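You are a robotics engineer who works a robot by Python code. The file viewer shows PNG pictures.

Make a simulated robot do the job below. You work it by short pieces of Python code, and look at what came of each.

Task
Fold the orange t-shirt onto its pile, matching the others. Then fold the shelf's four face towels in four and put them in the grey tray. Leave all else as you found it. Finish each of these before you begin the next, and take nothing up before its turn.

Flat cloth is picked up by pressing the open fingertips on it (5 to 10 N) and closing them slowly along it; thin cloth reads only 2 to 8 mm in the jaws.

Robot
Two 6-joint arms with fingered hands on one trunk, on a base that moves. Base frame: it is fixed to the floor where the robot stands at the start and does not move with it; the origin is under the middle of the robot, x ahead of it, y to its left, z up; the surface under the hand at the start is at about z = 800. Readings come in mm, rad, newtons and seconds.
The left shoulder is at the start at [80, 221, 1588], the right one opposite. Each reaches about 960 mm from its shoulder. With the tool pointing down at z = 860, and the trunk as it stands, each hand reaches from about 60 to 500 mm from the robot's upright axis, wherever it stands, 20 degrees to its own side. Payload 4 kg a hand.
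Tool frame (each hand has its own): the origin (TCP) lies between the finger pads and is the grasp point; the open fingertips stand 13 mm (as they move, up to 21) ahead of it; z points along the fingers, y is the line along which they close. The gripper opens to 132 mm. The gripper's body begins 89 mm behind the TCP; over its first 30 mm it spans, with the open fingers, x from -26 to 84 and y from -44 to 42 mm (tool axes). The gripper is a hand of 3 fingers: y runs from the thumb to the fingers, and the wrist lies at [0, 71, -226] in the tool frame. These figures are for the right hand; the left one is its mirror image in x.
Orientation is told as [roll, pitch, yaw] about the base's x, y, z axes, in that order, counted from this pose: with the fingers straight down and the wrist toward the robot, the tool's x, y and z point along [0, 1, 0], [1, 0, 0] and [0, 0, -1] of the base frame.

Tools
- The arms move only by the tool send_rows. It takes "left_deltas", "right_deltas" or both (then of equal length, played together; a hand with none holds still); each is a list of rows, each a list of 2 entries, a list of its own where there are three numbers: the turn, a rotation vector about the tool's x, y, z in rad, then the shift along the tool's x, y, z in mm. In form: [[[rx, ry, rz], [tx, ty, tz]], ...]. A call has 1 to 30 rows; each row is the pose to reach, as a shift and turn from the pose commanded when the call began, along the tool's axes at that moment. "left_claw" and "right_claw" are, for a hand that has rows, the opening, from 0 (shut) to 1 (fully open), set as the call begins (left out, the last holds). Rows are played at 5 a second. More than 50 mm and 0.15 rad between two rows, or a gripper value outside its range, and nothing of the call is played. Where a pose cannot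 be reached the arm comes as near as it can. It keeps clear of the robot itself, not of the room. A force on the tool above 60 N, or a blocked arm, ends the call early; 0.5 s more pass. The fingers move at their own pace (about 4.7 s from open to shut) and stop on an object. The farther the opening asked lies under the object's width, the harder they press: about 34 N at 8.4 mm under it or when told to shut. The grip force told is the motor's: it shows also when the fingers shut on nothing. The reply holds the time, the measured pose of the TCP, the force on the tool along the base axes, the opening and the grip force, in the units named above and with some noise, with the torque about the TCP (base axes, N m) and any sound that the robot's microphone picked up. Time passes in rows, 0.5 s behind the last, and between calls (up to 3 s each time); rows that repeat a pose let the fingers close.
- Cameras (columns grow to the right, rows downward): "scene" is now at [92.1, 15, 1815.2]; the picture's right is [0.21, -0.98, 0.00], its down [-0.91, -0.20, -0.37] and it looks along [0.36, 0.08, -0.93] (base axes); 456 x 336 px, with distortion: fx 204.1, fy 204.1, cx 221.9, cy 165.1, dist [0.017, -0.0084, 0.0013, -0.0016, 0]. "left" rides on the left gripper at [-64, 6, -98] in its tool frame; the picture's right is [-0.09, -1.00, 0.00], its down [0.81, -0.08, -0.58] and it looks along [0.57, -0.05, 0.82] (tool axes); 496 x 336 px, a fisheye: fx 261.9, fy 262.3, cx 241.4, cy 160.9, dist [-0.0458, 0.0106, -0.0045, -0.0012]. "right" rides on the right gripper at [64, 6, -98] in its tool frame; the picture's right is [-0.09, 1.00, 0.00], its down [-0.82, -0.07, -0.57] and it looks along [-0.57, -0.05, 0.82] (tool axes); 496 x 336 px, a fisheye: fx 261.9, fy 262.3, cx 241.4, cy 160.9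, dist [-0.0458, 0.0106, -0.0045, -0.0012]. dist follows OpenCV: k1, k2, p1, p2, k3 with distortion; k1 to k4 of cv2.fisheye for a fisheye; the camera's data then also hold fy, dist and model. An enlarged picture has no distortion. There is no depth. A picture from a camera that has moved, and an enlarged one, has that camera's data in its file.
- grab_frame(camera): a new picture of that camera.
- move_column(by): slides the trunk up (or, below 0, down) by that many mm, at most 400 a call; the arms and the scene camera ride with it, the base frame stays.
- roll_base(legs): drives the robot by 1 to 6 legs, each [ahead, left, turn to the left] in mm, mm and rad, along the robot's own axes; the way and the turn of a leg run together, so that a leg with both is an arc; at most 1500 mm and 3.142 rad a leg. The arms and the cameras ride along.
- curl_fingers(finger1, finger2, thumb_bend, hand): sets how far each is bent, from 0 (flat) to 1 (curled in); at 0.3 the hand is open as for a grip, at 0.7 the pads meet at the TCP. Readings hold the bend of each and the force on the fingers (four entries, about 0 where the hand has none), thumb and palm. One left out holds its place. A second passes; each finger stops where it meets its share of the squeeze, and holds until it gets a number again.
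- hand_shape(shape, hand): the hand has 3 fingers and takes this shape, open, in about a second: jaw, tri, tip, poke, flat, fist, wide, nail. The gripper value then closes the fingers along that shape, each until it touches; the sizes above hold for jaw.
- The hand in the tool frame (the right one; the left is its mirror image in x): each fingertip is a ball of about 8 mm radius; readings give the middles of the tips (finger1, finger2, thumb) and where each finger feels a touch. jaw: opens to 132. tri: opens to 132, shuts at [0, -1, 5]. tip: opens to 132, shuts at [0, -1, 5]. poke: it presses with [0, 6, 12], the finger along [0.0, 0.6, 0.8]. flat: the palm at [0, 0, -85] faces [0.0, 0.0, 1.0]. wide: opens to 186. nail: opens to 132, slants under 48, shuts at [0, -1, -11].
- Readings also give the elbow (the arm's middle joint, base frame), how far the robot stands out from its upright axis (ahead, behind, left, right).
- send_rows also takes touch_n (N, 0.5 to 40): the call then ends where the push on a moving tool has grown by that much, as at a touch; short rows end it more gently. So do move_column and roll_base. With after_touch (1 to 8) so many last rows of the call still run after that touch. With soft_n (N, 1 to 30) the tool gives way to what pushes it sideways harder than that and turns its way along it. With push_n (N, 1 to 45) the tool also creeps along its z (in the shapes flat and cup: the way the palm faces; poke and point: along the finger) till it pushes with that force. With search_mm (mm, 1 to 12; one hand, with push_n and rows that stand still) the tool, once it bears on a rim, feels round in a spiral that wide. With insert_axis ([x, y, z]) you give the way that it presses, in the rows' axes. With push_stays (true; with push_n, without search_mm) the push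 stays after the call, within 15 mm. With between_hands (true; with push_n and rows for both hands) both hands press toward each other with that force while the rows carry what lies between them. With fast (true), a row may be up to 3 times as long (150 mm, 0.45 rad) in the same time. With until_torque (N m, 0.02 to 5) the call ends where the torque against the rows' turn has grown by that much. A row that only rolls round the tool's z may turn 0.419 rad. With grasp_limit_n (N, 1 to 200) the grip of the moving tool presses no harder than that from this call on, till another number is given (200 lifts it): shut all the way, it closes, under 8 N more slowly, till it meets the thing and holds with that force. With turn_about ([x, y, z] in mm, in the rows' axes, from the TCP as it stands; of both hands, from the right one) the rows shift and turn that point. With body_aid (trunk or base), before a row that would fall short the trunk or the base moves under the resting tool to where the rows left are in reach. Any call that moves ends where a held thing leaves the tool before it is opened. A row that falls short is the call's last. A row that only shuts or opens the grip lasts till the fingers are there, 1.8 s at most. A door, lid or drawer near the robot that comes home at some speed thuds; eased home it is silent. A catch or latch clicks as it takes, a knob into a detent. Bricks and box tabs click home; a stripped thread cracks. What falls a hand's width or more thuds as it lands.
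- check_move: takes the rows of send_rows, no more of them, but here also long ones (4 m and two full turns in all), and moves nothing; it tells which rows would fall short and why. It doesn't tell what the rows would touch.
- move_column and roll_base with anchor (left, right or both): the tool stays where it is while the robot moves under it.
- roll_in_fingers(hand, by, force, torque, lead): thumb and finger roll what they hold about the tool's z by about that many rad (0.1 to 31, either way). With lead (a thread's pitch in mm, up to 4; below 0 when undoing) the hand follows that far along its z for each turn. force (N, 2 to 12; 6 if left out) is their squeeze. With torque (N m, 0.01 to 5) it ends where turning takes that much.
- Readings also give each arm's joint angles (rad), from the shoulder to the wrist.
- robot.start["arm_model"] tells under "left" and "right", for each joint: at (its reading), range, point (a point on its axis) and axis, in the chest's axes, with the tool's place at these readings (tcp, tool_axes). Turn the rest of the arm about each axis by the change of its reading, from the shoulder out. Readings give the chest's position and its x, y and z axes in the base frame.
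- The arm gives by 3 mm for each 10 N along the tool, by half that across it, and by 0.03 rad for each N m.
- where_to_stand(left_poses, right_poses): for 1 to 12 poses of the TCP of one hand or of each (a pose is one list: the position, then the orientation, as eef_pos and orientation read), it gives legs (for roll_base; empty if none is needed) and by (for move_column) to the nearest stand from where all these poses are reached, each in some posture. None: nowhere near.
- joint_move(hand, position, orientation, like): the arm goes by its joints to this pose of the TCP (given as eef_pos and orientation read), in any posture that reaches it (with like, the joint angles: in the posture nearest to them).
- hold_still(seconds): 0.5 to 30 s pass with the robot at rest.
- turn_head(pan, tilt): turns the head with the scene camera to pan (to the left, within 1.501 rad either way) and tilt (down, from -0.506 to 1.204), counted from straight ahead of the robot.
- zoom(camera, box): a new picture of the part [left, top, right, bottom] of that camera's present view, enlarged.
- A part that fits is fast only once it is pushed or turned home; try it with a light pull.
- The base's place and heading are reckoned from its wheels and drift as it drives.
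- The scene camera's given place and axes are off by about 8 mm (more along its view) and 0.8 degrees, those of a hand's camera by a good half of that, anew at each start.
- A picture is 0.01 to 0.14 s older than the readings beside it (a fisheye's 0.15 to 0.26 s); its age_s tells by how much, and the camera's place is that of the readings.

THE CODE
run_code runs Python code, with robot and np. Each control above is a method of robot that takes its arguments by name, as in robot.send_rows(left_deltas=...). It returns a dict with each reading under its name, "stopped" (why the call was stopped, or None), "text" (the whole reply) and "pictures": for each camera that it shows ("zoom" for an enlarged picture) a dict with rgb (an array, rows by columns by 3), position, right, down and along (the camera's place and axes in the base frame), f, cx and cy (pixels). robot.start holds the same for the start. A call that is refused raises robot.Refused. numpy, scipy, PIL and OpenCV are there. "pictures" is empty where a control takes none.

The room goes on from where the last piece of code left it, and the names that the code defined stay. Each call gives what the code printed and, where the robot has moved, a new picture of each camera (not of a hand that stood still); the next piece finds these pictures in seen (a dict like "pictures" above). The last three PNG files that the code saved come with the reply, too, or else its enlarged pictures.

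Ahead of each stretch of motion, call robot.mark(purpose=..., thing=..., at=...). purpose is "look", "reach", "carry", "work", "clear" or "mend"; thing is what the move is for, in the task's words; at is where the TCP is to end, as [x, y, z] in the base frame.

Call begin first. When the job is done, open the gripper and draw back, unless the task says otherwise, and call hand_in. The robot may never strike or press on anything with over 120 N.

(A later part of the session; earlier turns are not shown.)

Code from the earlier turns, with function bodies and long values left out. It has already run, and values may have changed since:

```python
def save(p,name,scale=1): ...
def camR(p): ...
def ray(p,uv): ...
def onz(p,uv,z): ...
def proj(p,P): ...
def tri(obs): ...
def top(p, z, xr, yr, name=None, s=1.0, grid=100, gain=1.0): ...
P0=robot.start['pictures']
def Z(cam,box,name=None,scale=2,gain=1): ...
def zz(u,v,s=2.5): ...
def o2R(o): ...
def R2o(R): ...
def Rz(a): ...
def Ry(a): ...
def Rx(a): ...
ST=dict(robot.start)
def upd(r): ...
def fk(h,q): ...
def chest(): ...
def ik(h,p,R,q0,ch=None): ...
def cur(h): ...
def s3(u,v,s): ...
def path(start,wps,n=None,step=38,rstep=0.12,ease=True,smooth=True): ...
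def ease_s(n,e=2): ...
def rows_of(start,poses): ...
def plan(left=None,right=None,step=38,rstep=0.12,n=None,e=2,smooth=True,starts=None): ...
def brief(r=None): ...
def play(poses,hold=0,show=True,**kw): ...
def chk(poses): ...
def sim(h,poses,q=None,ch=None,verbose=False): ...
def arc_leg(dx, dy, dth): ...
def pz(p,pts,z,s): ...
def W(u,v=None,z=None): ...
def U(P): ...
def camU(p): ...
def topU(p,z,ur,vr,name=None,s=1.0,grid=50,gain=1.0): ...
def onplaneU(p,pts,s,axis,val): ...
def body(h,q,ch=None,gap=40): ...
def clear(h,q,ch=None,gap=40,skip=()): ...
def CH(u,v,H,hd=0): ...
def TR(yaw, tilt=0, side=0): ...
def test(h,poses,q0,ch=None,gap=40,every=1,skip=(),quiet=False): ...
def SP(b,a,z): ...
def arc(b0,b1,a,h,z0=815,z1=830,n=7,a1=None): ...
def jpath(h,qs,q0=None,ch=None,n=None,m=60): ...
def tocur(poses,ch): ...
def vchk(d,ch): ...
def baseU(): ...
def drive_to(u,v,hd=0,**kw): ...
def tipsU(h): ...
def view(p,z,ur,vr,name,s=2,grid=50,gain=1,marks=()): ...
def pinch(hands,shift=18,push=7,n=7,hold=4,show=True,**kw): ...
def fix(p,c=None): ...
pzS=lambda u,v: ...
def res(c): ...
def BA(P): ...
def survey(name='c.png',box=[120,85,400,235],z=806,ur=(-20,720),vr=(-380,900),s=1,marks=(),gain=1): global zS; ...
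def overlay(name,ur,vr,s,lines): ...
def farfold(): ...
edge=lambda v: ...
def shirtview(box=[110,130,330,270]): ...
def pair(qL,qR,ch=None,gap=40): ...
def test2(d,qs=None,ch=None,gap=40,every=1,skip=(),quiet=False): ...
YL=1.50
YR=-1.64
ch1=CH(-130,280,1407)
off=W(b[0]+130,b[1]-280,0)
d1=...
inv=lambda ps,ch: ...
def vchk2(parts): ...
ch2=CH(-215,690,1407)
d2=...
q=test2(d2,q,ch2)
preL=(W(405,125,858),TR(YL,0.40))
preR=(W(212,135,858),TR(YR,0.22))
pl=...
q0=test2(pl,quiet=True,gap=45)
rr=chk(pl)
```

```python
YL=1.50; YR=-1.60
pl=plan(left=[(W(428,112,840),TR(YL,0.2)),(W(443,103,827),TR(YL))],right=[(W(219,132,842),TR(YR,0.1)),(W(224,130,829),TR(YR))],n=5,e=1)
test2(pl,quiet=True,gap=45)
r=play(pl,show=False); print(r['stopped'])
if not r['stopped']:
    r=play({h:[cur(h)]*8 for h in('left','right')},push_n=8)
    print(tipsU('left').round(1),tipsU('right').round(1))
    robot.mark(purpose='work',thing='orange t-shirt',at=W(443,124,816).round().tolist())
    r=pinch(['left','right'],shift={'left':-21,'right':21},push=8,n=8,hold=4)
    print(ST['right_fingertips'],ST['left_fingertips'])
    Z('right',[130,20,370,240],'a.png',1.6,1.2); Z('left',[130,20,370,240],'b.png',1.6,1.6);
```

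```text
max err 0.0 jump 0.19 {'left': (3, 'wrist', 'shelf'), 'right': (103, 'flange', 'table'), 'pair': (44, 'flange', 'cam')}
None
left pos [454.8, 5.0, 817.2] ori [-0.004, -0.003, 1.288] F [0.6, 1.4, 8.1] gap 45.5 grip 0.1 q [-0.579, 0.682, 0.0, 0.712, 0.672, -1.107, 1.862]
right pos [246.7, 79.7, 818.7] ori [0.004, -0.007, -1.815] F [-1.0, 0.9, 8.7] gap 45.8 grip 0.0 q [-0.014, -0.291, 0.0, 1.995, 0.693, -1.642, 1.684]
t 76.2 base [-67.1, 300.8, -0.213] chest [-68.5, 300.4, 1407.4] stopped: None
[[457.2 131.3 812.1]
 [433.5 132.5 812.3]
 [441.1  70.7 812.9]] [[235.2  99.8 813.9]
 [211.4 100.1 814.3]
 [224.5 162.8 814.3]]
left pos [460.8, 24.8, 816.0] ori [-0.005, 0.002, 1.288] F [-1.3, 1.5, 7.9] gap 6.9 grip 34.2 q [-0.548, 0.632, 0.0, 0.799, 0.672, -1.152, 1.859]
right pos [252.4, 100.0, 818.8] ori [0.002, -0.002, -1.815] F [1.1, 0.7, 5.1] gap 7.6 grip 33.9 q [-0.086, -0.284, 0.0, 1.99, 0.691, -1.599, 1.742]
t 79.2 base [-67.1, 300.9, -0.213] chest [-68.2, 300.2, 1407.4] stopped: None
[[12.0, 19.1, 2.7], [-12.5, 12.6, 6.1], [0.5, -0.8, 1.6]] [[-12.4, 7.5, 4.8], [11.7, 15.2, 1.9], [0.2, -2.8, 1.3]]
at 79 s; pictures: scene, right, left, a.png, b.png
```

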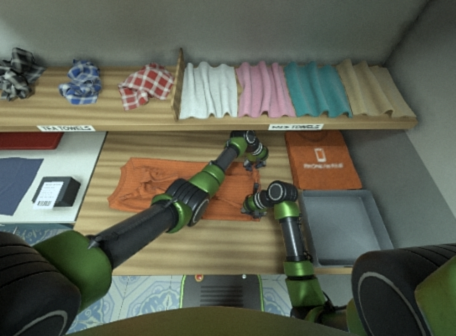

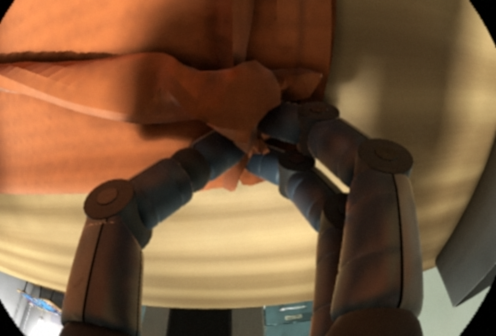

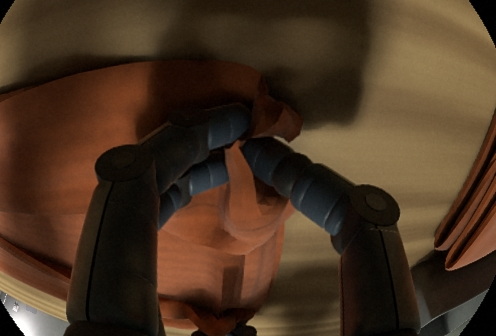

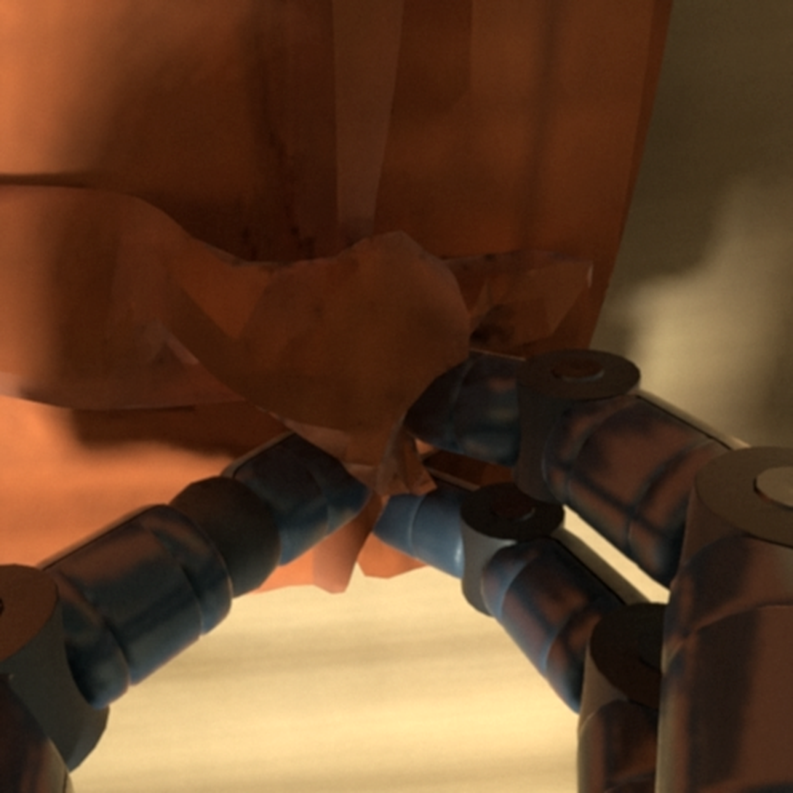

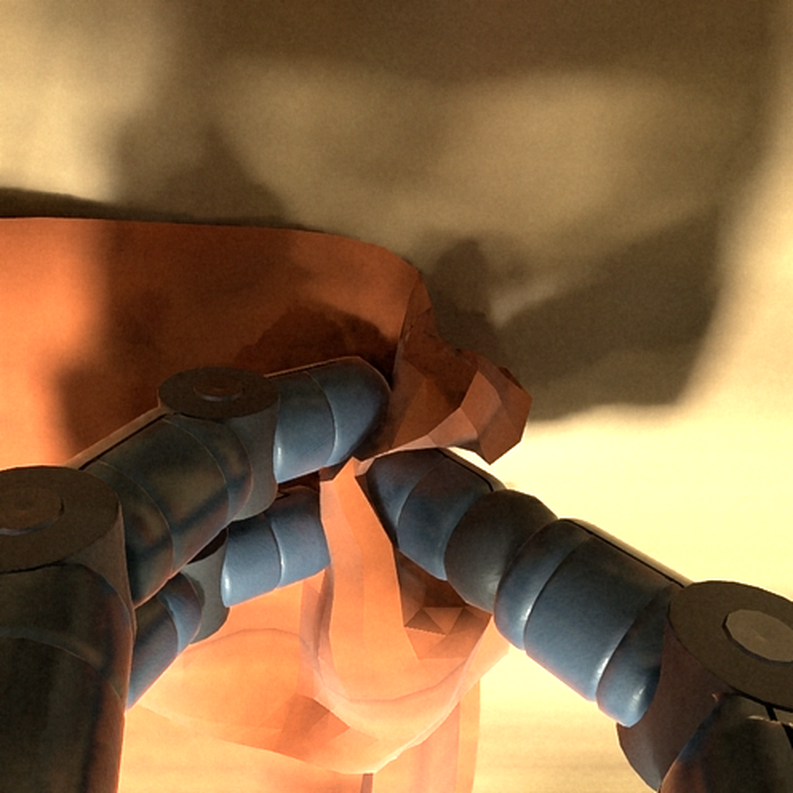

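```python
def go(pl,minc=5,gap=20,skip=(),hold=0,show=True,**kw):
    q={h:np.array(ST[h+'_joint angles'],float) for h in('left','right')}; w=(1e9,); em=0
    for i in range(len(next(iter(pl.values())))):
        for h in pl:
            q[h],e=ik(h,*pl[h][i],q[h]); em=max(em,e); w=min(w,clear(h,q[h],None,gap,skip)+(h,i),key=lambda x:x[0])
        w=min(w,pair(q['left'],q['right'],None,gap)+('pair',i),key=lambda x:x[0])
    r=robot.check_move(**{h+'_deltas':rows_of(cur(h),ps) for h,ps in pl.items()})
    ok='every row' in r['text']
    print('rows',i+1,'clear',w,'ikerr',round(em,1),'reach',ok)
    if not ok: print('\n'.join(l[:300] for l in r['text'].split('\n') if 'fingertips' not in l))
    if not ok or w[0]<minc: raise RuntimeError('not played')
    r=play(pl,hold=hold,show=show,**kw)
    if r['stopped']: 
        if not show: brief(r)
        if 'touch_n' not in kw: raise RuntimeError('stopped: '+str(r['stopped']))
    return r
pl=plan(left=[(W(434,142,855),TR(YL,0.36)),(W(424,195,900),TR(YL,0.56)),(W(420,255,925),TR(YL,0.6))],
        right=[(W(220,168,857),TR(YR,0.25)),(W(214,218,900),TR(YR,0.42)),(W(210,275,925),TR(YR,0.47))],step=22)
robot.mark(purpose='work',thing='orange t-shirt',at=W(495,690,828).round().tolist())
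go(pl)
survey('c.png',[80,130,330,260],808,(100,640),(0,870),1.4);
```

```text
rows 12 clear (6, 'wrist', 'shelf', 'left', 2) ikerr 0.0 reach True
left pos [465.0, 160.4, 921.9] ori [-0.595, -0.038, 1.297] F [0.6, 1.4, -1.1] gap 6.2 grip 33.7 q [-0.461, 0.04, 0.0, 1.869, 0.447, -1.178, 1.728]
right pos [263.5, 223.1, 922.6] ori [0.466, 0.012, -1.815] F [-0.8, 0.7, -1.0] gap 6.7 grip 33.8 q [-0.75, -0.431, 0.0, 2.325, 0.251, -1.101, 2.157]
t 82.3 base [-67.1, 300.8, -0.213] chest [-67.6, 300.3, 1407.3] stopped: None
at 82 s; pictures: scene, right, left, c.png
```

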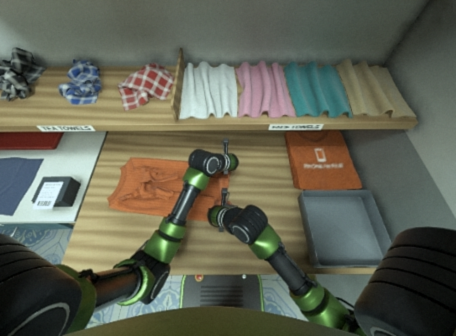

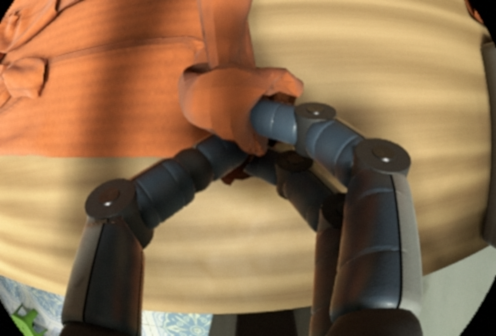

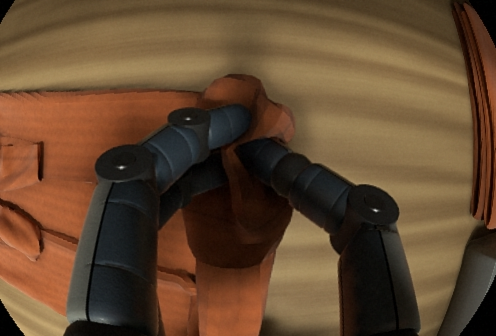

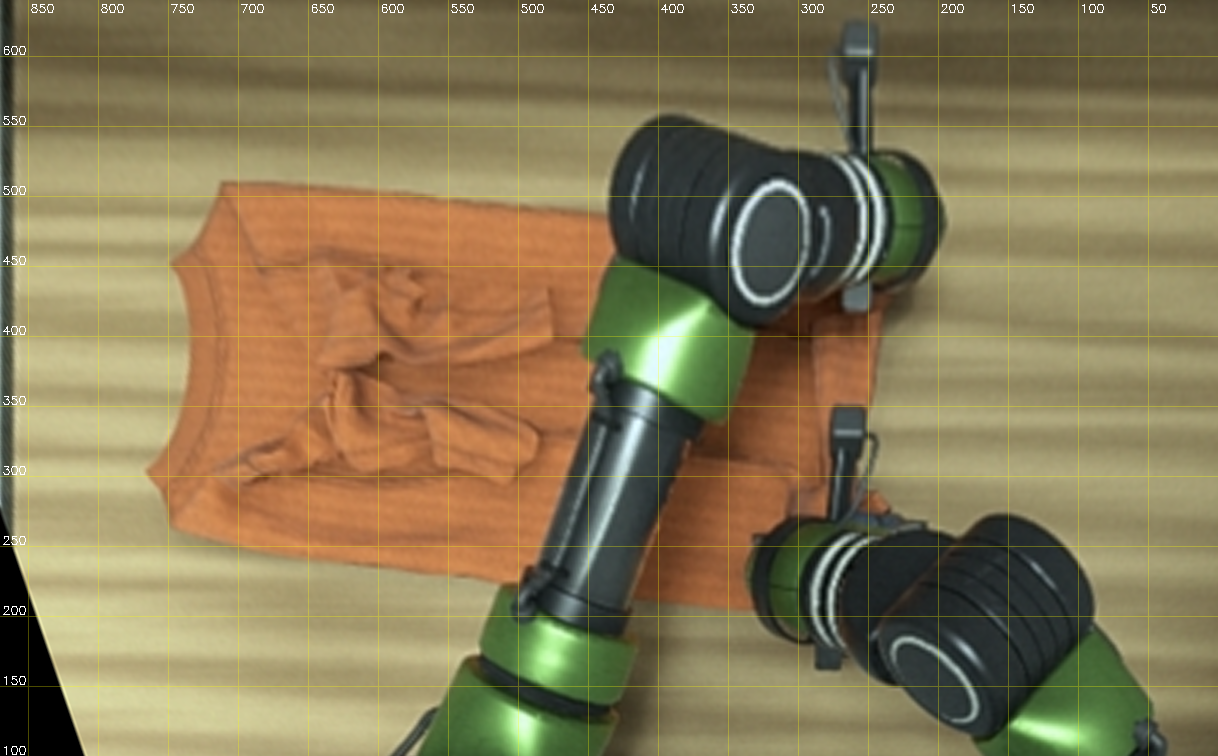

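```python
for ubx,vbx in((-100,670),(-130,670)):
    ch2=CH(ubx,vbx,1407,baseU()[2]); sh=W(ubx-baseU()[0],vbx-baseU()[1],0)
    d2={'left':[(cur('left')[0]+sh,cur('left')[1]),(W(472,668,895),TR(YL,0.68)),(W(490,686,858),TR(YL,0.6)),(W(495,694,830),TR(YL,0.45))],
        'right':[(cur('right')[0]+sh,cur('right')[1]),(W(258,690,895),TR(YR,0.5)),(W(275,710,858),TR(YR,0.45)),(W(279,718,830),TR(YR,0.35))]}
    test2(d2,None,ch2,gap=10); vchk2([(d2,ch2)])
```

```text
l [450 646 922] [-0.46  0.04  1.86  0.45 -1.18  1.72] e0 (13, 'wrist', 'shelf') r [240 665 923] [-0.75 -0.43  2.32  0.25 -1.11  2.16] e0 (143, 'cam', 'shelf') (37, 'fore', 'flange')
 l [472 668 895] [-0.4   0.02  1.78  0.5  -1.04  1.57] e0 (33, 'flange', 'shelf') r [258 690 895] [-0.79 -0.37  2.19  0.21 -1.    2.17] e0 (147, 'cam', 'shelf') (28, 'fore', 'flange')
 l [490 686 858] [-0.33  0.08  1.63  0.58 -1.07  1.49] e0 (27, 'wrist', 'shelf') r [275 710 858] [-0.77 -0.28  2.03  0.27 -0.97  2.14] e0 (120, 'flange', 'table') (30, 'fore', 'flange')
 l [495 694 830] [-0.29  0.16  1.49  0.62 -1.16  1.52] e0 (25, 'wrist', 'shelf') r [279 718 830] [-0.73 -0.22  1.93  0.35 -1.    2.12] e0 (97, 'flange', 'table') (41, 'fore', 'flange')
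max err 0.0 jump 0.16 {'left': (13, 'wrist', 'shelf'), 'right': (97, 'flange', 'table'), 'pair': (28, 'fore', 'flange')}
every row is in reach
 l [420 646 922] [-0.46  0.04  1.86  0.45 -1.18  1.72] e0 (41, 'wrist', 'shelf') r [210 665 923] [-0.75 -0.43  2.32  0.25 -1.11  2.16] e0 (169, 'cam', 'shelf') (37, 'fore', 'flange')
 l [472 668 895] [-0.37  0.09  1.69  0.53 -1.05  1.53] e0 (33, 'flange', 'shelf') r [258 690 895] [-0.71 -0.31  2.14  0.28 -1.04  2.08] e0 (147, 'cam', 'shelf') (26, 'fore', 'flange')
 l [490 686 858] [-0.31  0.16  1.53  0.6  -1.06  1.46] e0 (26, 'wrist', 'shelf') r [275 710 858] [-0.7  -0.22  1.98  0.32 -1.    2.07] e0 (120, 'flange', 'table') (29, 'fore', 'flange')
 l [495 694 830] [-0.27  0.24  1.39  0.64 -1.15  1.48] e0 (25, 'wrist', 'shelf') r [279 718 830] [-0.67 -0.16  1.87  0.39 -1.03  2.06] e0 (97, 'flange', 'table') (42, 'fore', 'flange')
max err 0.0 jump 0.19 {'left': (25, 'wrist', 'shelf'), 'right': (97, 'flange', 'table'), 'pair': (26, 'fore', 'flange')}
every row is in reach
at 82 s; pictures: scene
```

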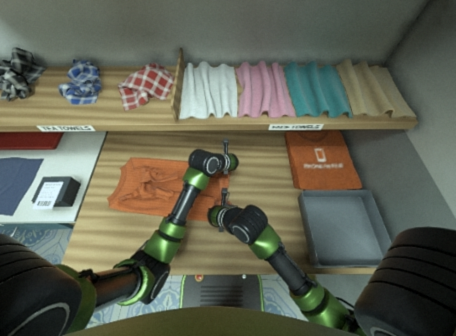

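```python
drive_to(-118,650,baseU()[2]); brief(); print(U(cur('left')[0]).round(),U(cur('right')[0]).round())
survey('c.png',[130,130,360,260],808,(100,640),(200,900),1.6);
```

```text
base now [-119.244  636.514   -0.004] stopped None
left pos [551.9, 505.2, 921.5] ori [-0.595, -0.038, 1.295] F [0.1, 1.8, -0.4] gap 6.2 grip 34.2 q [-0.461, 0.04, 0.0, 1.868, 0.447, -1.178, 1.728]
right pos [350.8, 569.0, 922.0] ori [0.466, 0.012, -1.817] F [-0.9, 0.7, -0.9] gap 6.7 grip 34.0 q [-0.75, -0.429, 0.0, 2.321, 0.253, -1.101, 2.157]
t 85.2 base [19.3, 647.3, -0.219] chest [19.6, 646.6, 1407.3] stopped: None
[431. 611. 922.] [221. 631. 922.]
at 85 s; pictures: scene, right, left, c.png
```

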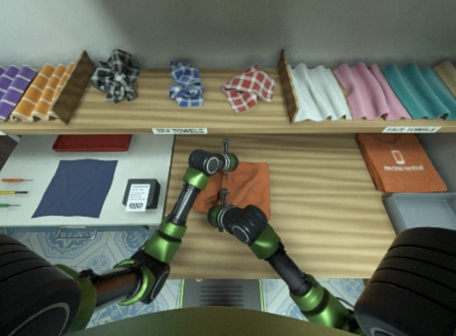

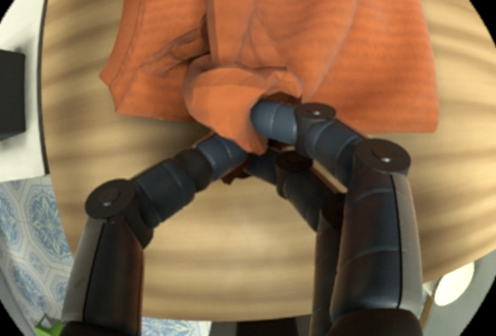

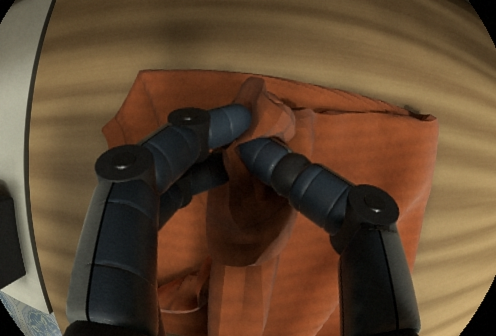

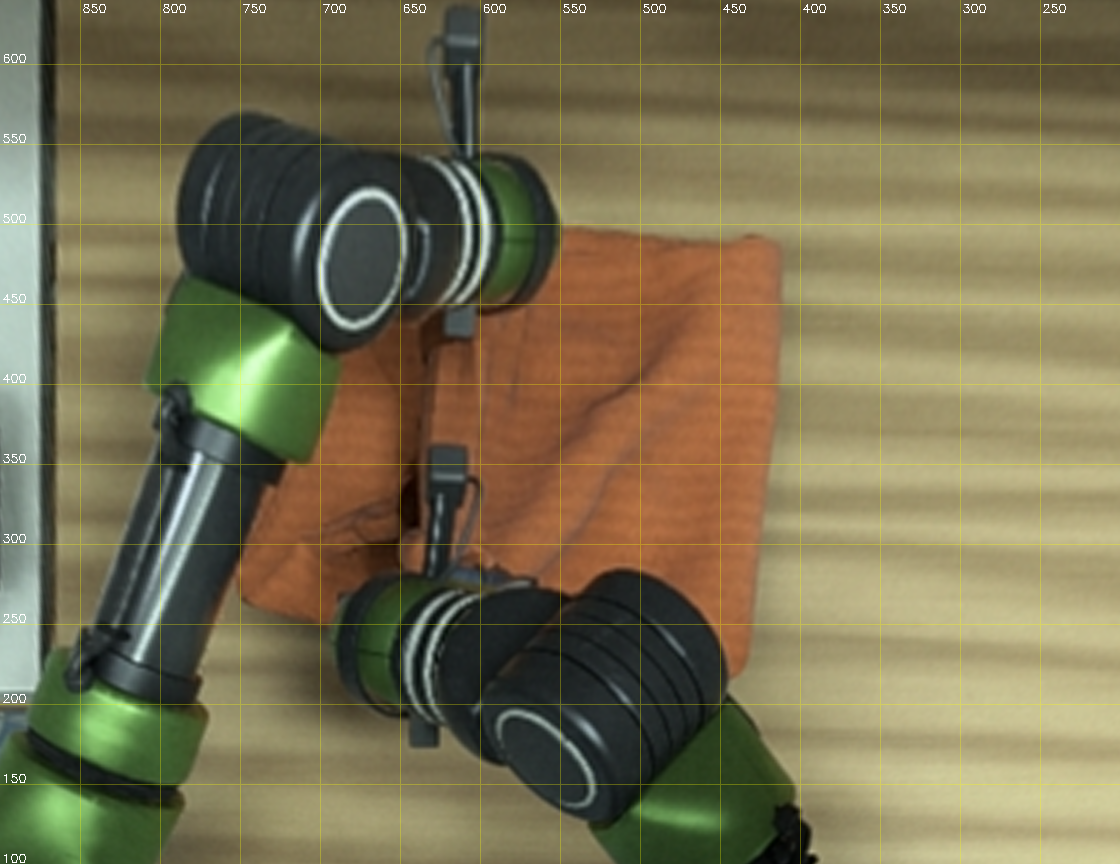

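```python
cR=U(onz(seen['right'],[[115,112],[99,77],[438,131]],804)); cL=U(onz(seen['left'],[[139,70],[102,130],[437,118]],804)); print(cR.round(),cL.round())
mid=(cR[0]+cL[0])/2; ax=np.array([0.12,0.993,0]); bx=np.array([0.993,-0.12,0]); print(mid)
eL=mid+bx*106-ax*22; eR=mid-bx*106-ax*28; print(eL,eR)
pl=plan(left=[(W(eL[0]-32,eL[1]-38,902),TR(YL,0.68)),(W(eL[0]-8,eL[1]-12,862),TR(YL,0.6)),(W(eL[0],eL[1],830),TR(YL,0.45))],
        right=[(W(eR[0]-32,eR[1]-40,902),TR(YR,0.5)),(W(eR[0]-8,eR[1]-12,862),TR(YR,0.45)),(W(eR[0],eR[1],830),TR(YR,0.35))],step=20)
go(pl)
survey('c.png',[130,130,360,260],808,(100,640),(200,900),1.6);
```

```text
[[263. 760. 804.]
 [304. 778. 804.]
 [210. 421. 804.]] [[514. 713. 804.]
 [454. 750. 804.]
 [480. 379. 804.]]
[388.36496309 736.42845839 804.        ]
[490.98296309 701.86245839 804.        ] [279.74696309 721.34445839 804.        ]
rows 10 clear (19, 'fore', 'flange', 'pair', 5) ikerr 0.0 reach True
left pos [628.9, 580.8, 831.3] ori [-0.448, -0.035, 1.29] F [-0.2, 1.2, 1.5] gap 6.4 grip 34.2 q [-0.188, 0.166, 0.0, 1.497, 0.653, -1.222, 1.435]
right pos [426.7, 644.7, 832.4] ori [0.356, 0.011, -1.815] F [-0.9, 0.4, 3.1] gap 6.9 grip 33.9 q [-0.784, -0.122, 0.0, 1.841, 0.309, -0.997, 2.18]
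t 87.8 base [19.3, 647.4, -0.22] chest [19.6, 645.9, 1407.5] stopped: None
at 88 s; pictures: scene, right, left, c.png
```

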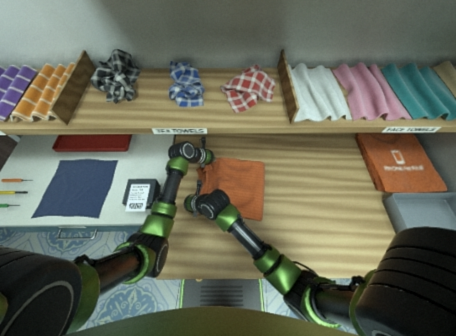

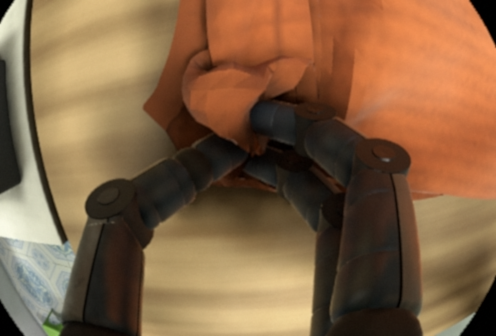

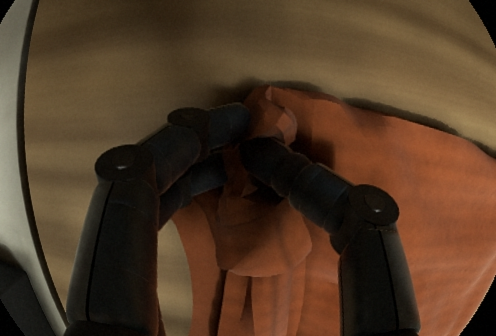

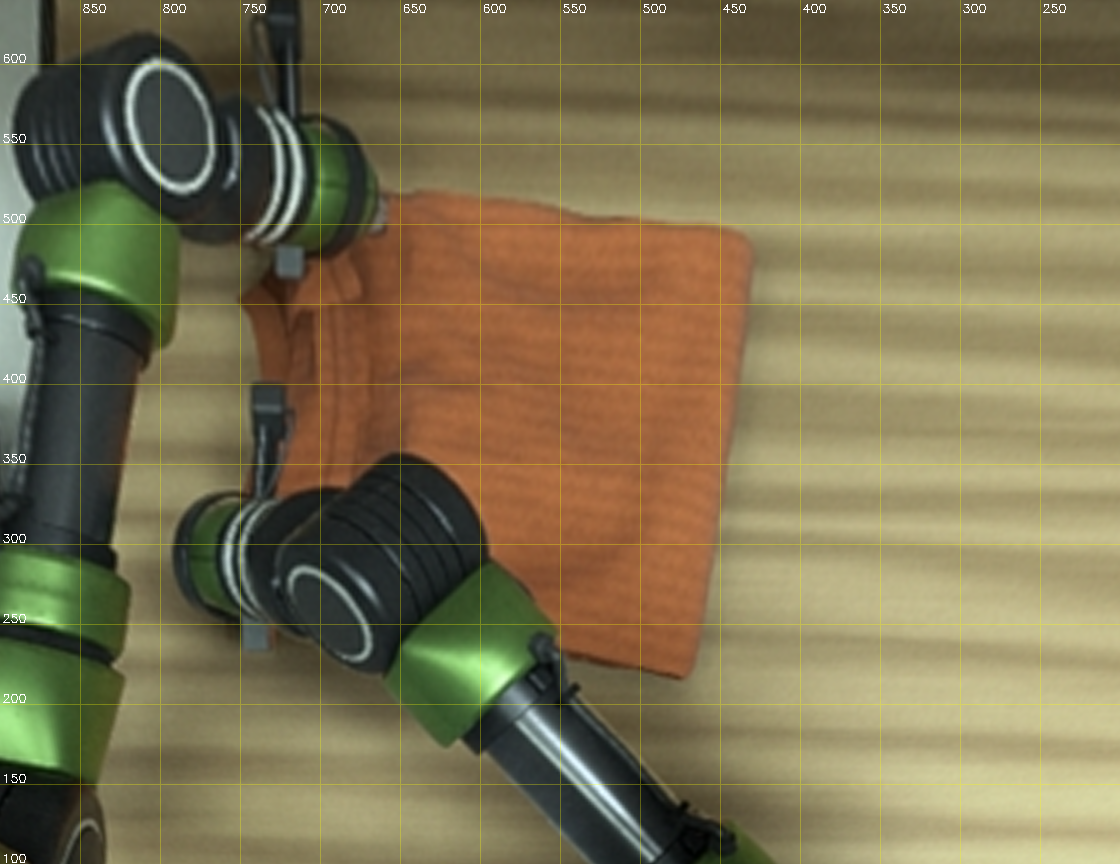

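```python
robot.mark(purpose='clear',thing='orange t-shirt',at=(cur('left')[0]+[0,0,35]).round().tolist())
ps={}
for h,t0,t1 in(('left',0.45,0.6),('right',0.35,0.4)):
    p,R=cur(h); Y=YL if h=='left' else YR
    ps[h]=[(p+W(*(ax[:2]*d),dz),TR(Y,t0+(t1-t0)*f)) for d,dz,f in zip([1,4,8,12,16,19,20,18],[3,5,6,8,12,20,30,36],[0,0,0,0.1,0.3,0.6,0.9,1])]
go(ps,left_claw=0.3,right_claw=0.3)
survey('c.png',[130,130,360,260],808,(100,640),(200,900),1.6);
```

```text
rows 8 clear (10, 'fore', 'flange', 'pair', 7) ikerr 0.0 reach True
left pos [635.0, 598.0, 866.6] ori [-0.6, -0.033, 1.295] F [0.7, 1.8, -0.6] gap 39.8 grip 0.1 q [-0.152, 0.082, 0.0, 1.655, 0.672, -1.185, 1.353]
right pos [432.8, 661.8, 866.4] ori [0.393, 0.01, -1.815] F [-0.7, 0.9, -0.7] gap 39.3 grip 0.1 q [-0.834, -0.093, 0.0, 1.902, 0.236, -1.047, 2.25]
t 91.5 base [19.3, 647.4, -0.219] chest [20.1, 646.1, 1407.3] stopped: None
at 92 s; pictures: scene, right, left, c.png
```

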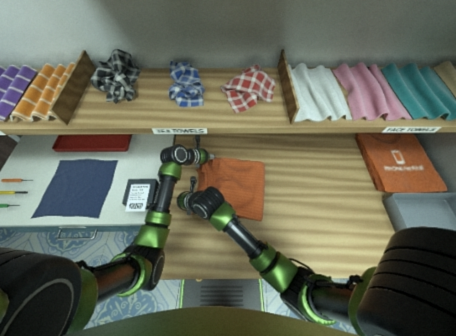

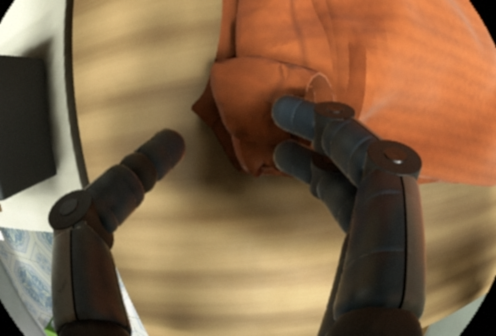

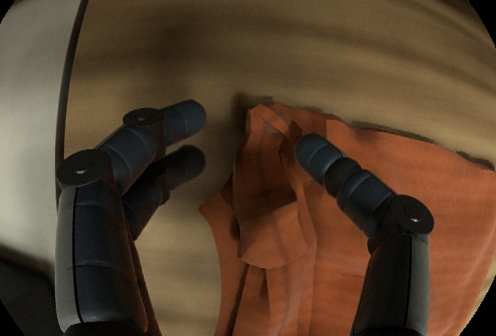

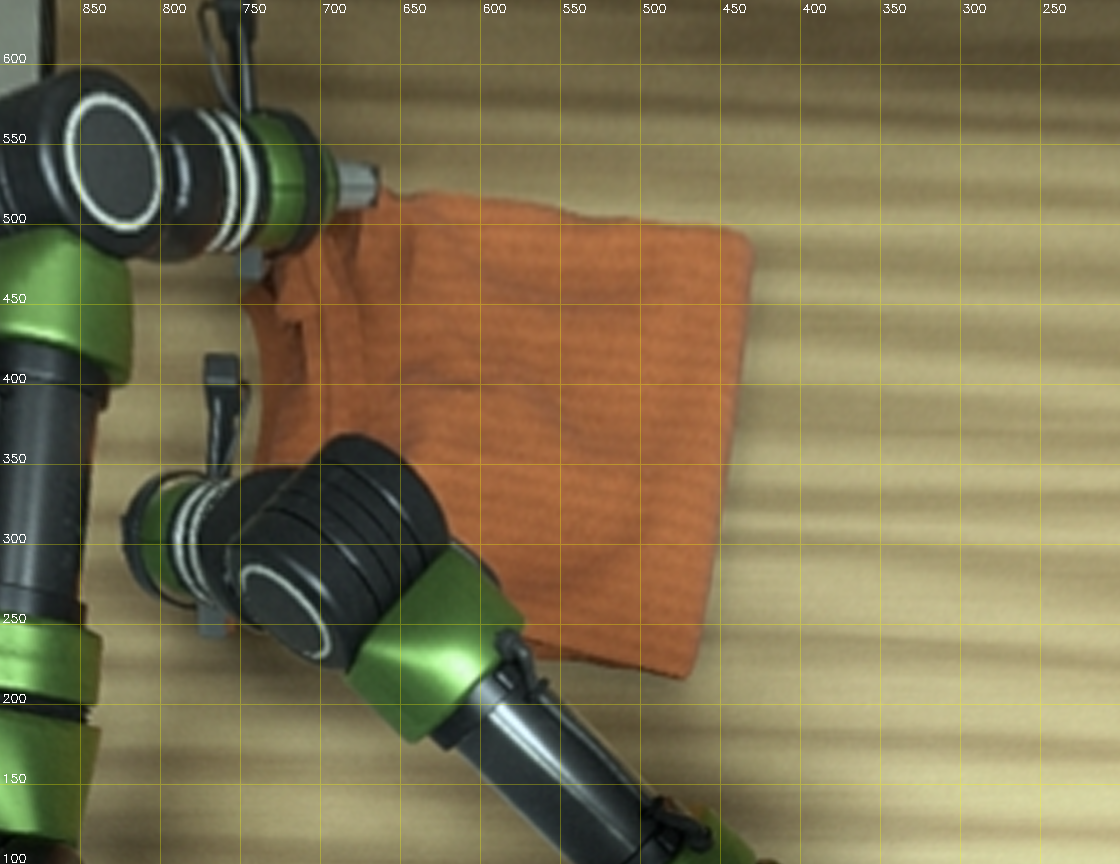

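```python
camT={'position':np.array([64,6,-98.]),'right':np.array([-0.09,1,0]),'down':np.array([-0.82,-0.07,-0.57]),'along':np.array([-0.57,-0.05,0.82]),'f':261.9,'fy':262.3,'cx':241.4,'cy':160.9,'dist':P0['right']['dist'],'model':'fisheye'}
def toolpt(uv,x):
    v=ray(camT,uv)[0]; return (camT['position']+v*(x-64)/v[0]).round(0)
print('shut thumb',toolpt((225,148),2),toolpt((183,166),4),toolpt((108,200),10),toolpt((100,330),8))
print('shut finger',toolpt((243,116),14),toolpt((287,112),21),toolpt((350,152),22),toolpt((365,330),20))
print('gap40 thumb',toolpt((170,147),2),toolpt((140,175),4),toolpt((70,208),10))
print('gap40 finger',toolpt((290,113),14),toolpt((332,110),21),toolpt((397,157),22))
ch3=CH(-235,700,1407,baseU()[2])
Cr=np.array([266,619.]); PL=np.array([464,676.]); PR=np.array([280,699.])
def rot2(p,a): return Cr+Rz(a)[:2,:2]@(p-Cr)
A=np.radians(97)
def slide(n=7,z=822):
    L_=[];R_=[]
    for f in np.linspace(0,1,n):
        L_.append((W(*rot2(PL,A*f),z),TR(1.5+0.8*f,0.35-0.3*f)))
        R_.append((W(*rot2(PR,A*f),z),TR(-1.75+0.75*f,0.15+0.1*f)))
    return {'left':L_,'right':R_}
d3=slide(); q=test2(d3,None,ch3,gap=8); vchk2([(d3,ch3)]);
```

```text
shut thumb [ 2. -7.  2.] [  4. -24. -12.] [ 10. -46. -38.] [  8. -33. -84.]
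shut finger [14.  2.  9.] [21. 20. -5.] [ 22.  35. -37.] [ 20.  23. -87.]
gap40 thumb [  2. -35.   8.] [  4. -42. -17.] [ 10. -63. -43.]
gap40 finger [14. 24.  9.] [21. 39. -5.] [ 22.  50. -42.]
 l [464 676 822] [-0.3   0.59  0.85  0.68 -1.05  1.45] e0 (24, 'wrist', 'shelf') r [280 699 822] [-0.37  0.1   1.59  0.57 -1.22  2.  ] e0 (95, 'flange', 'table') (29, 'flange', 'cam')
 l [440 729 822] [-0.22  0.46  1.07  0.68 -1.13  1.58] e0 (29, 'wrist', 'shelf') r [257 700 822] [-0.39  0.06  1.65  0.59 -1.28  1.9 ] e0 (94, 'flange', 'table') (42, 'flange', 'cam')
 l [403 773 822] [-0.15  0.32  1.29  0.67 -1.18  1.71] e0 (50, 'wrist', 'shelf') r [235 694 822] [-0.39  0.01  1.71  0.61 -1.35  1.8 ] e0 (94, 'flange', 'table') (56, 'flange', 'cam')
 l [355 805 822] [-0.1   0.17  1.49  0.65 -1.21  1.84] e0 (86, 'wrist', 'shelf') r [215 682 822] [-0.38 -0.04  1.76  0.62 -1.43  1.69] e0 (94, 'flange', 'table') (70, 'flange', 'cam')
 l [299 822 822] [-0.08  0.03  1.67  0.61 -1.21  2.  ] e0 (95, 'flange', 'table') r [200 666 822] [-0.36 -0.08  1.81  0.62 -1.52  1.56] e0 (93, 'flange', 'table') (81, 'flange', 'cam')
 l [241 824 822] [-0.11 -0.12  1.83  0.55 -1.18  2.17] e0 (95, 'flange', 'table') r [189 646 822] [-0.31 -0.11  1.84  0.62 -1.62  1.43] e0 (93, 'flange', 'table') (89, 'flange', 'cam')
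 l [185 809 822] [-0.2  -0.25  1.96  0.43 -1.11  2.42] e0 (96, 'flange', 'table') r [185 623 822] [-0.26 -0.12  1.86  0.6  -1.71  1.28] e0 (92, 'flange', 'table') (94, 'flange', 'cam')
max err 0.0 jump 0.24 {'left': (24, 'wrist', 'shelf'), 'right': (92, 'flange', 'table'), 'pair': (29, 'flange', 'cam')}
every row is in reach
at 92 s; pictures: scene
```

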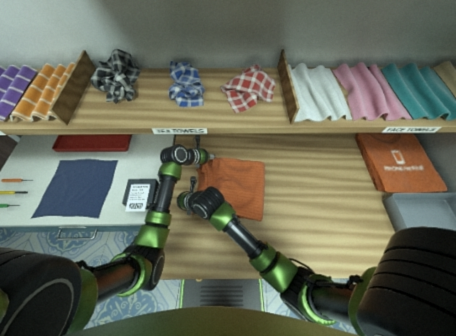

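```python
robot.mark(purpose='reach',thing='orange t-shirt',at=W(*PL,822).round().tolist())
drive_to(-235,700,baseU()[2],anchor='both'); brief()
print(U(cur('left')[0]).round(),U(cur('right')[0]).round())
d3=slide(z=838)
pl=plan(left=[(W(478,690,860),TR(1.5,0.55)),(W(466,678,842),TR(1.5,0.4)),d3['left'][0]],right=[(W(280,712,864),TR(-1.68,0.32)),(W(280,700,845),TR(-1.74,0.18)),d3['right'][0]],n=10,e=2)
go(pl,left_claw=0.07,right_claw=0.07,show=False)
r=play({h:[cur(h)]*10 for h in('left','right')},push_n=6)
print(tipsU('left').round(1),tipsU('right').round(1))
```

```text
base now [-234.762  698.189   -0.005] stopped None
left pos [637.2, 594.8, 866.1] ori [-0.6, -0.033, 1.297] F [-0.1, 2.7, -0.7] gap 39.8 grip 0.0 q [-0.236, 0.443, 0.0, 1.155, 0.675, -1.023, 1.326]
right pos [434.2, 657.6, 866.3] ori [0.393, 0.01, -1.813] F [-0.7, 1.4, -0.9] gap 39.3 grip 0.1 q [-0.504, 0.044, 0.0, 1.756, 0.468, -1.148, 1.908]
t 94.9 base [-80.4, 732.2, -0.22] chest [-76.6, 728.2, 1407.3] stopped: None
[496. 717. 866.] [284. 735. 866.]
rows 10 clear (9, 'wrist', 'shelf', 'left', 9) ikerr 0.0 reach True
left pos [600.5, 560.0, 829.9] ori [-0.351, -0.028, 1.29] F [-0.6, 2.3, 4.5] gap 10.3 grip 0.1 q [-0.3, 0.567, 0.0, 0.918, 0.66, -1.087, 1.478]
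right pos [424.6, 622.1, 825.9] ori [0.148, 0.028, -1.964] F [-0.8, 0.5, 2.1] gap 8.3 grip 3.0 q [-0.382, 0.096, 0.0, 1.614, 0.564, -1.223, 2.014]
t 100.4 base [-80.3, 732.1, -0.22] chest [-77.4, 727.8, 1407.4] stopped: None
[[480.6 687.7 829.2]
 [458.3 687.4 821.5]
 [467.7 661.  826.1]] [[293.  689.8 823.6]
 [270.  694.2 820.1]
 [283.6 707.8 824. ]]
at 101 s; pictures: scene, right, left
```

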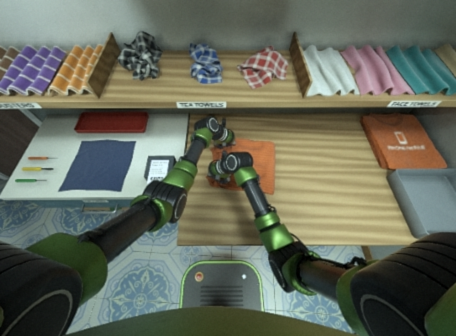

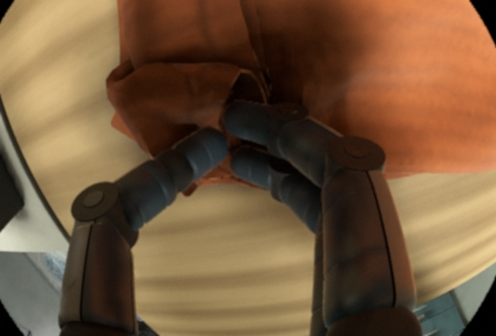

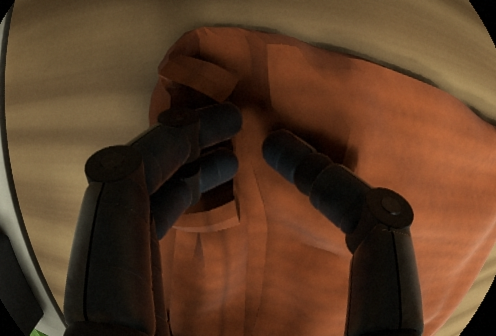

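```python
def slide2(f0,f1,n):
    out={}
    for h,P in(('left',PL),('right',PR)):
        z=cur(h)[0][2]; ps=[]
        for f in f0+(f1-f0)*ease_s(n,2):
            R=TR(1.5+0.9*f,0.35-0.3*f) if h=='left' else TR(-1.75+0.75*f,0.15+0.05*f)
            ps.append((W(*rot2(P,A*f),z),R))
        out[h]=ps
    return out
robot.mark(purpose='carry',thing='orange t-shirt',at=W(*rot2(PL,A),825).round().tolist())
pl=slide2(0,0.36,10); pl={h:[cur(h)]*3+pl[h] for h in pl}
go(pl,push_n=7)
survey('c.png',[150,110,340,250],808,(0,600),(300,950),1.6);
```

```text
rows 13 clear (16, 'wrist', 'shelf', 'left', 0) ikerr 0.0 reach True
left pos [559.0, 673.7, 825.6] ori [-0.239, 0.065, 1.599] F [2.1, -3.6, 16.2] gap 9.4 grip 0.0 q [-0.138, 0.29, 0.0, 1.337, 0.67, -1.171, 1.752]
right pos [376.7, 627.9, 824.0] ori [0.176, -0.007, -1.698] F [3.8, 2.2, 10.1] gap 5.8 grip 0.5 q [-0.398, 0.007, 0.0, 1.716, 0.616, -1.367, 1.798]
t 104.8 base [-80.3, 732.1, -0.22] chest [-79.3, 727.8, 1407.5] stopped: None
at 105 s; pictures: scene, right, left, c.png
```

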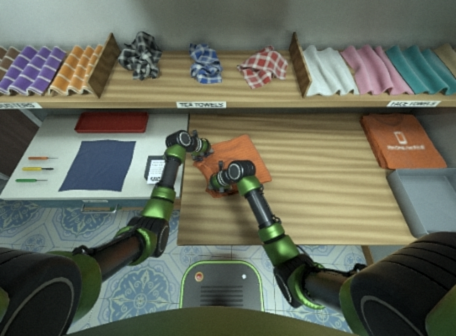

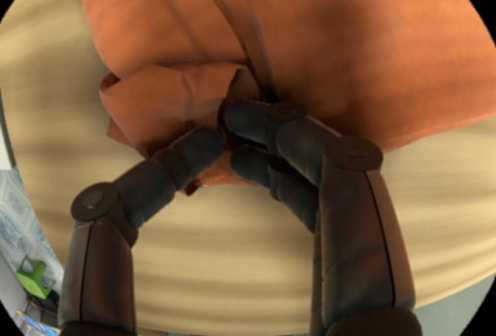

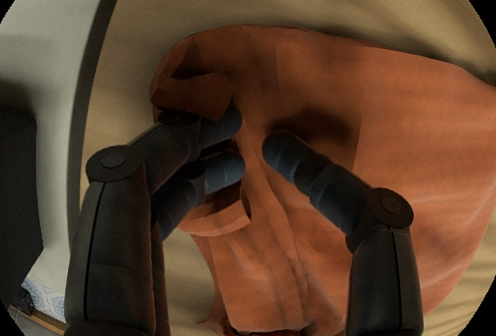

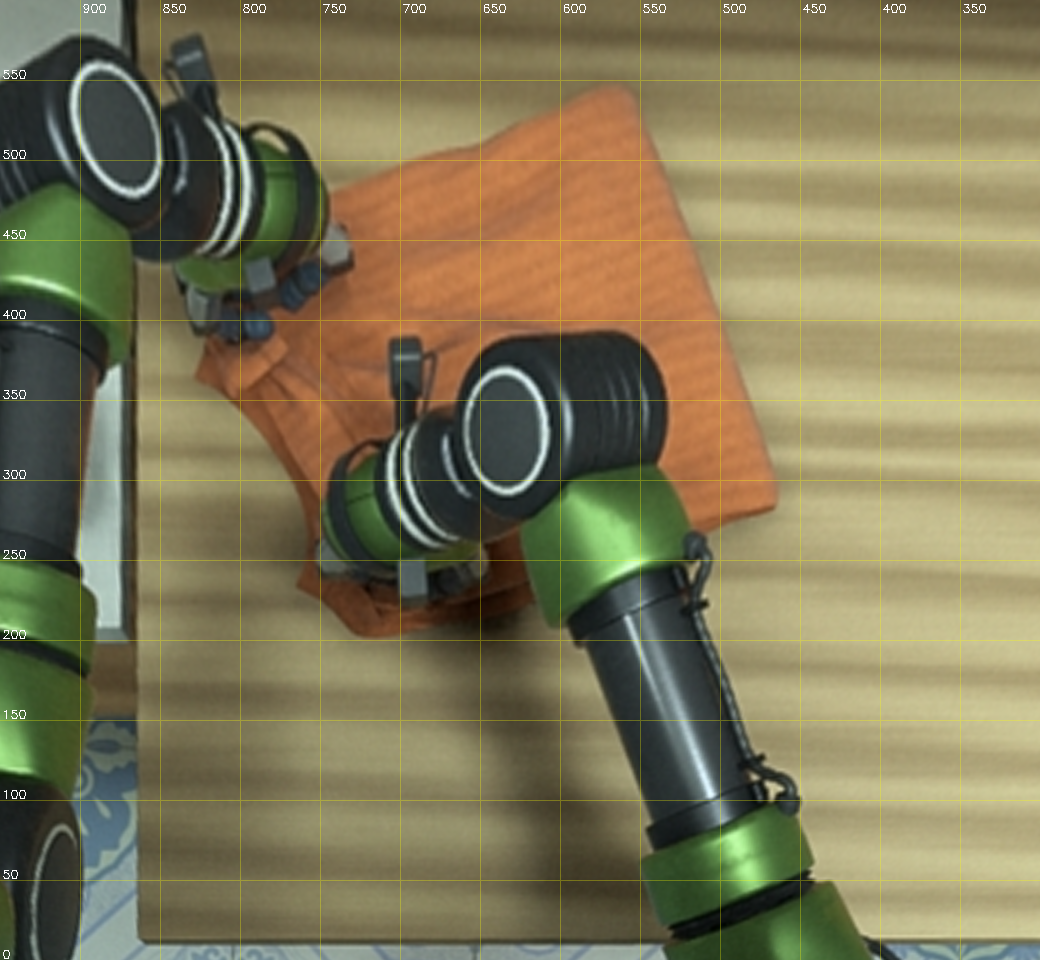

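```python
pl=slide2(0.36,1.0,16)
go(pl,push_n=6)
survey('c.png',[150,130,320,270],808,(-50,550),(400,950),1.8);
```

```text
rows 16 clear (58, 'wrist', 'shelf', 'left', 0) ikerr 0.0 reach True
left pos [352.8, 752.5, 825.8] ori [-0.03, 0.031, 2.185] F [4.1, 1.0, 9.2] gap 10.6 grip 0.0 q [-0.204, -0.271, 0.0, 1.99, 0.37, -1.082, 2.531]
right pos [312.4, 570.5, 825.2] ori [0.164, -0.106, -1.22] F [1.5, 4.5, 7.7] gap 6.0 grip 0.5 q [-0.271, -0.101, 0.0, 1.852, 0.62, -1.763, 1.323]
t 111.4 base [-80.3, 732.1, -0.22] chest [-79.0, 728.9, 1407.4] stopped: None
at 112 s; pictures: scene, right, left, c.png
```

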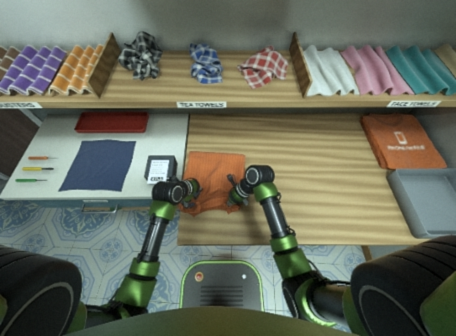

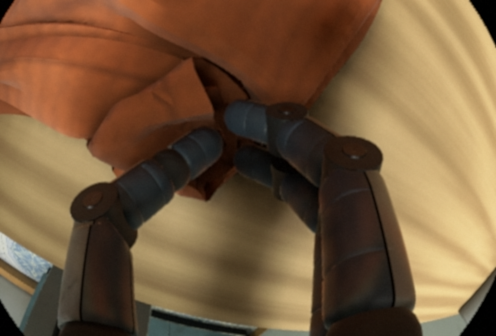

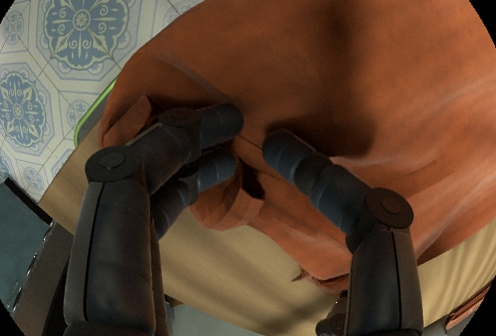

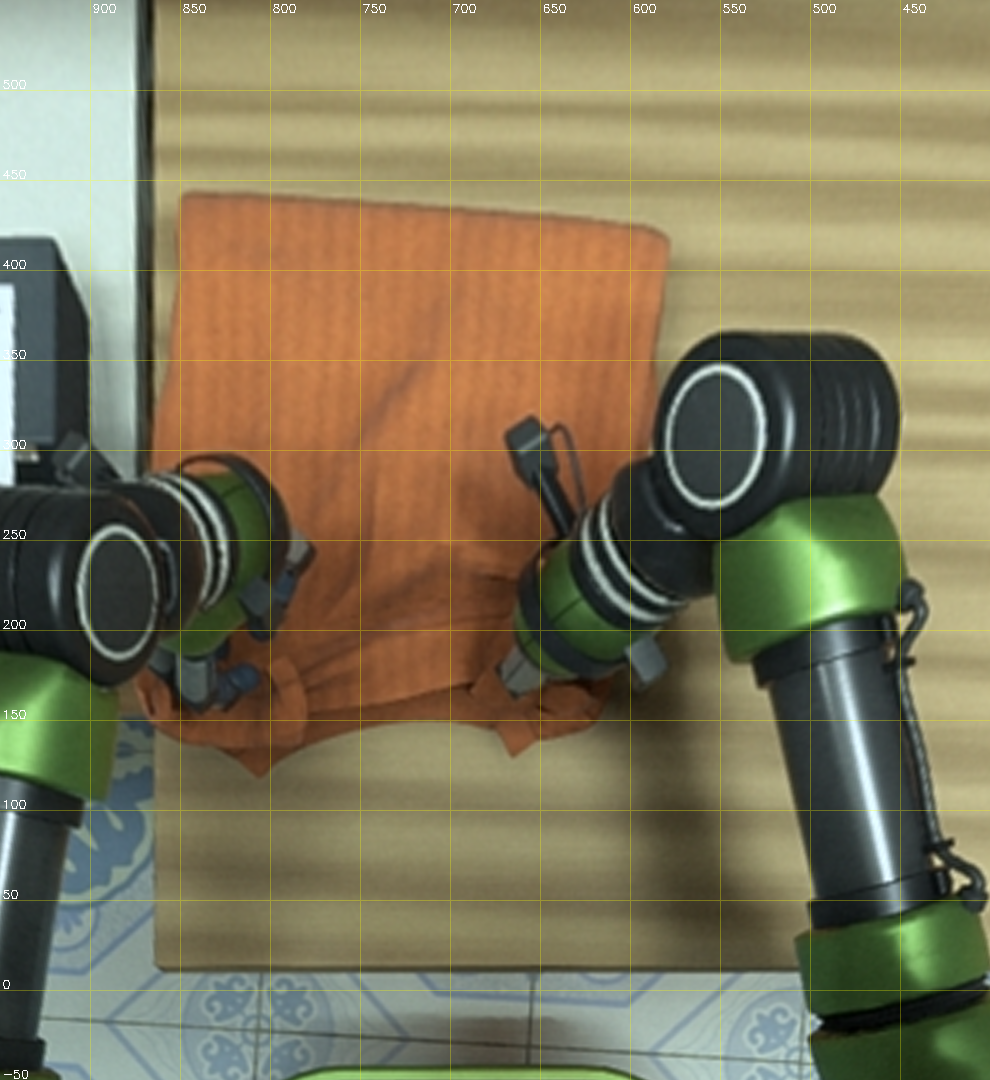

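```python
print(tipsU('left').round(1),tipsU('right').round(1))
b=baseU()
robot.mark(purpose='carry',thing='orange t-shirt',at=(cur('left')[0]+W(-155,-40,0)).round().tolist())
drive_to(b[0]-148,b[1]-40,b[2]); brief()
print(tipsU('left').round(1),tipsU('right').round(1))
survey('c.png',[150,130,320,270],808,(-100,400),(400,950),1.8,marks=list(tipsU('left'))+list(tipsU('right')));
```

```text
[[183.2 827.5 820.5]
 [165.9 810.8 818.7]
 [195.  800.9 822.6]] [[199.3 624.3 822.9]
 [179.4 609.9 819.4]
 [178.6 632.9 821.6]]
base now [-377.851  653.636   -0.008] stopped None
left pos [198.4, 744.0, 825.7] ori [-0.026, 0.031, 2.185] F [-1.3, 1.2, 10.4] gap 10.8 grip 0.1 q [-0.204, -0.272, 0.0, 1.991, 0.372, -1.086, 2.532]
right pos [158.9, 560.9, 824.8] ori [0.162, -0.11, -1.22] F [0.1, 1.4, 7.0] gap 5.5 grip 0.7 q [-0.271, -0.101, 0.0, 1.852, 0.618, -1.765, 1.321]
t 114.3 base [-229.7, 719.2, -0.223] chest [-232.0, 720.6, 1407.4] stopped: None
[[ 34.1 786.3 820.3]
 [ 16.3 770.4 818.7]
 [ 45.9 759.7 822.5]] [[ 51.4 582.1 822.5]
 [ 32.4 566.7 818.8]
 [ 30.8 590.5 821.2]]
at 115 s; pictures: scene, right, left, c.png
```

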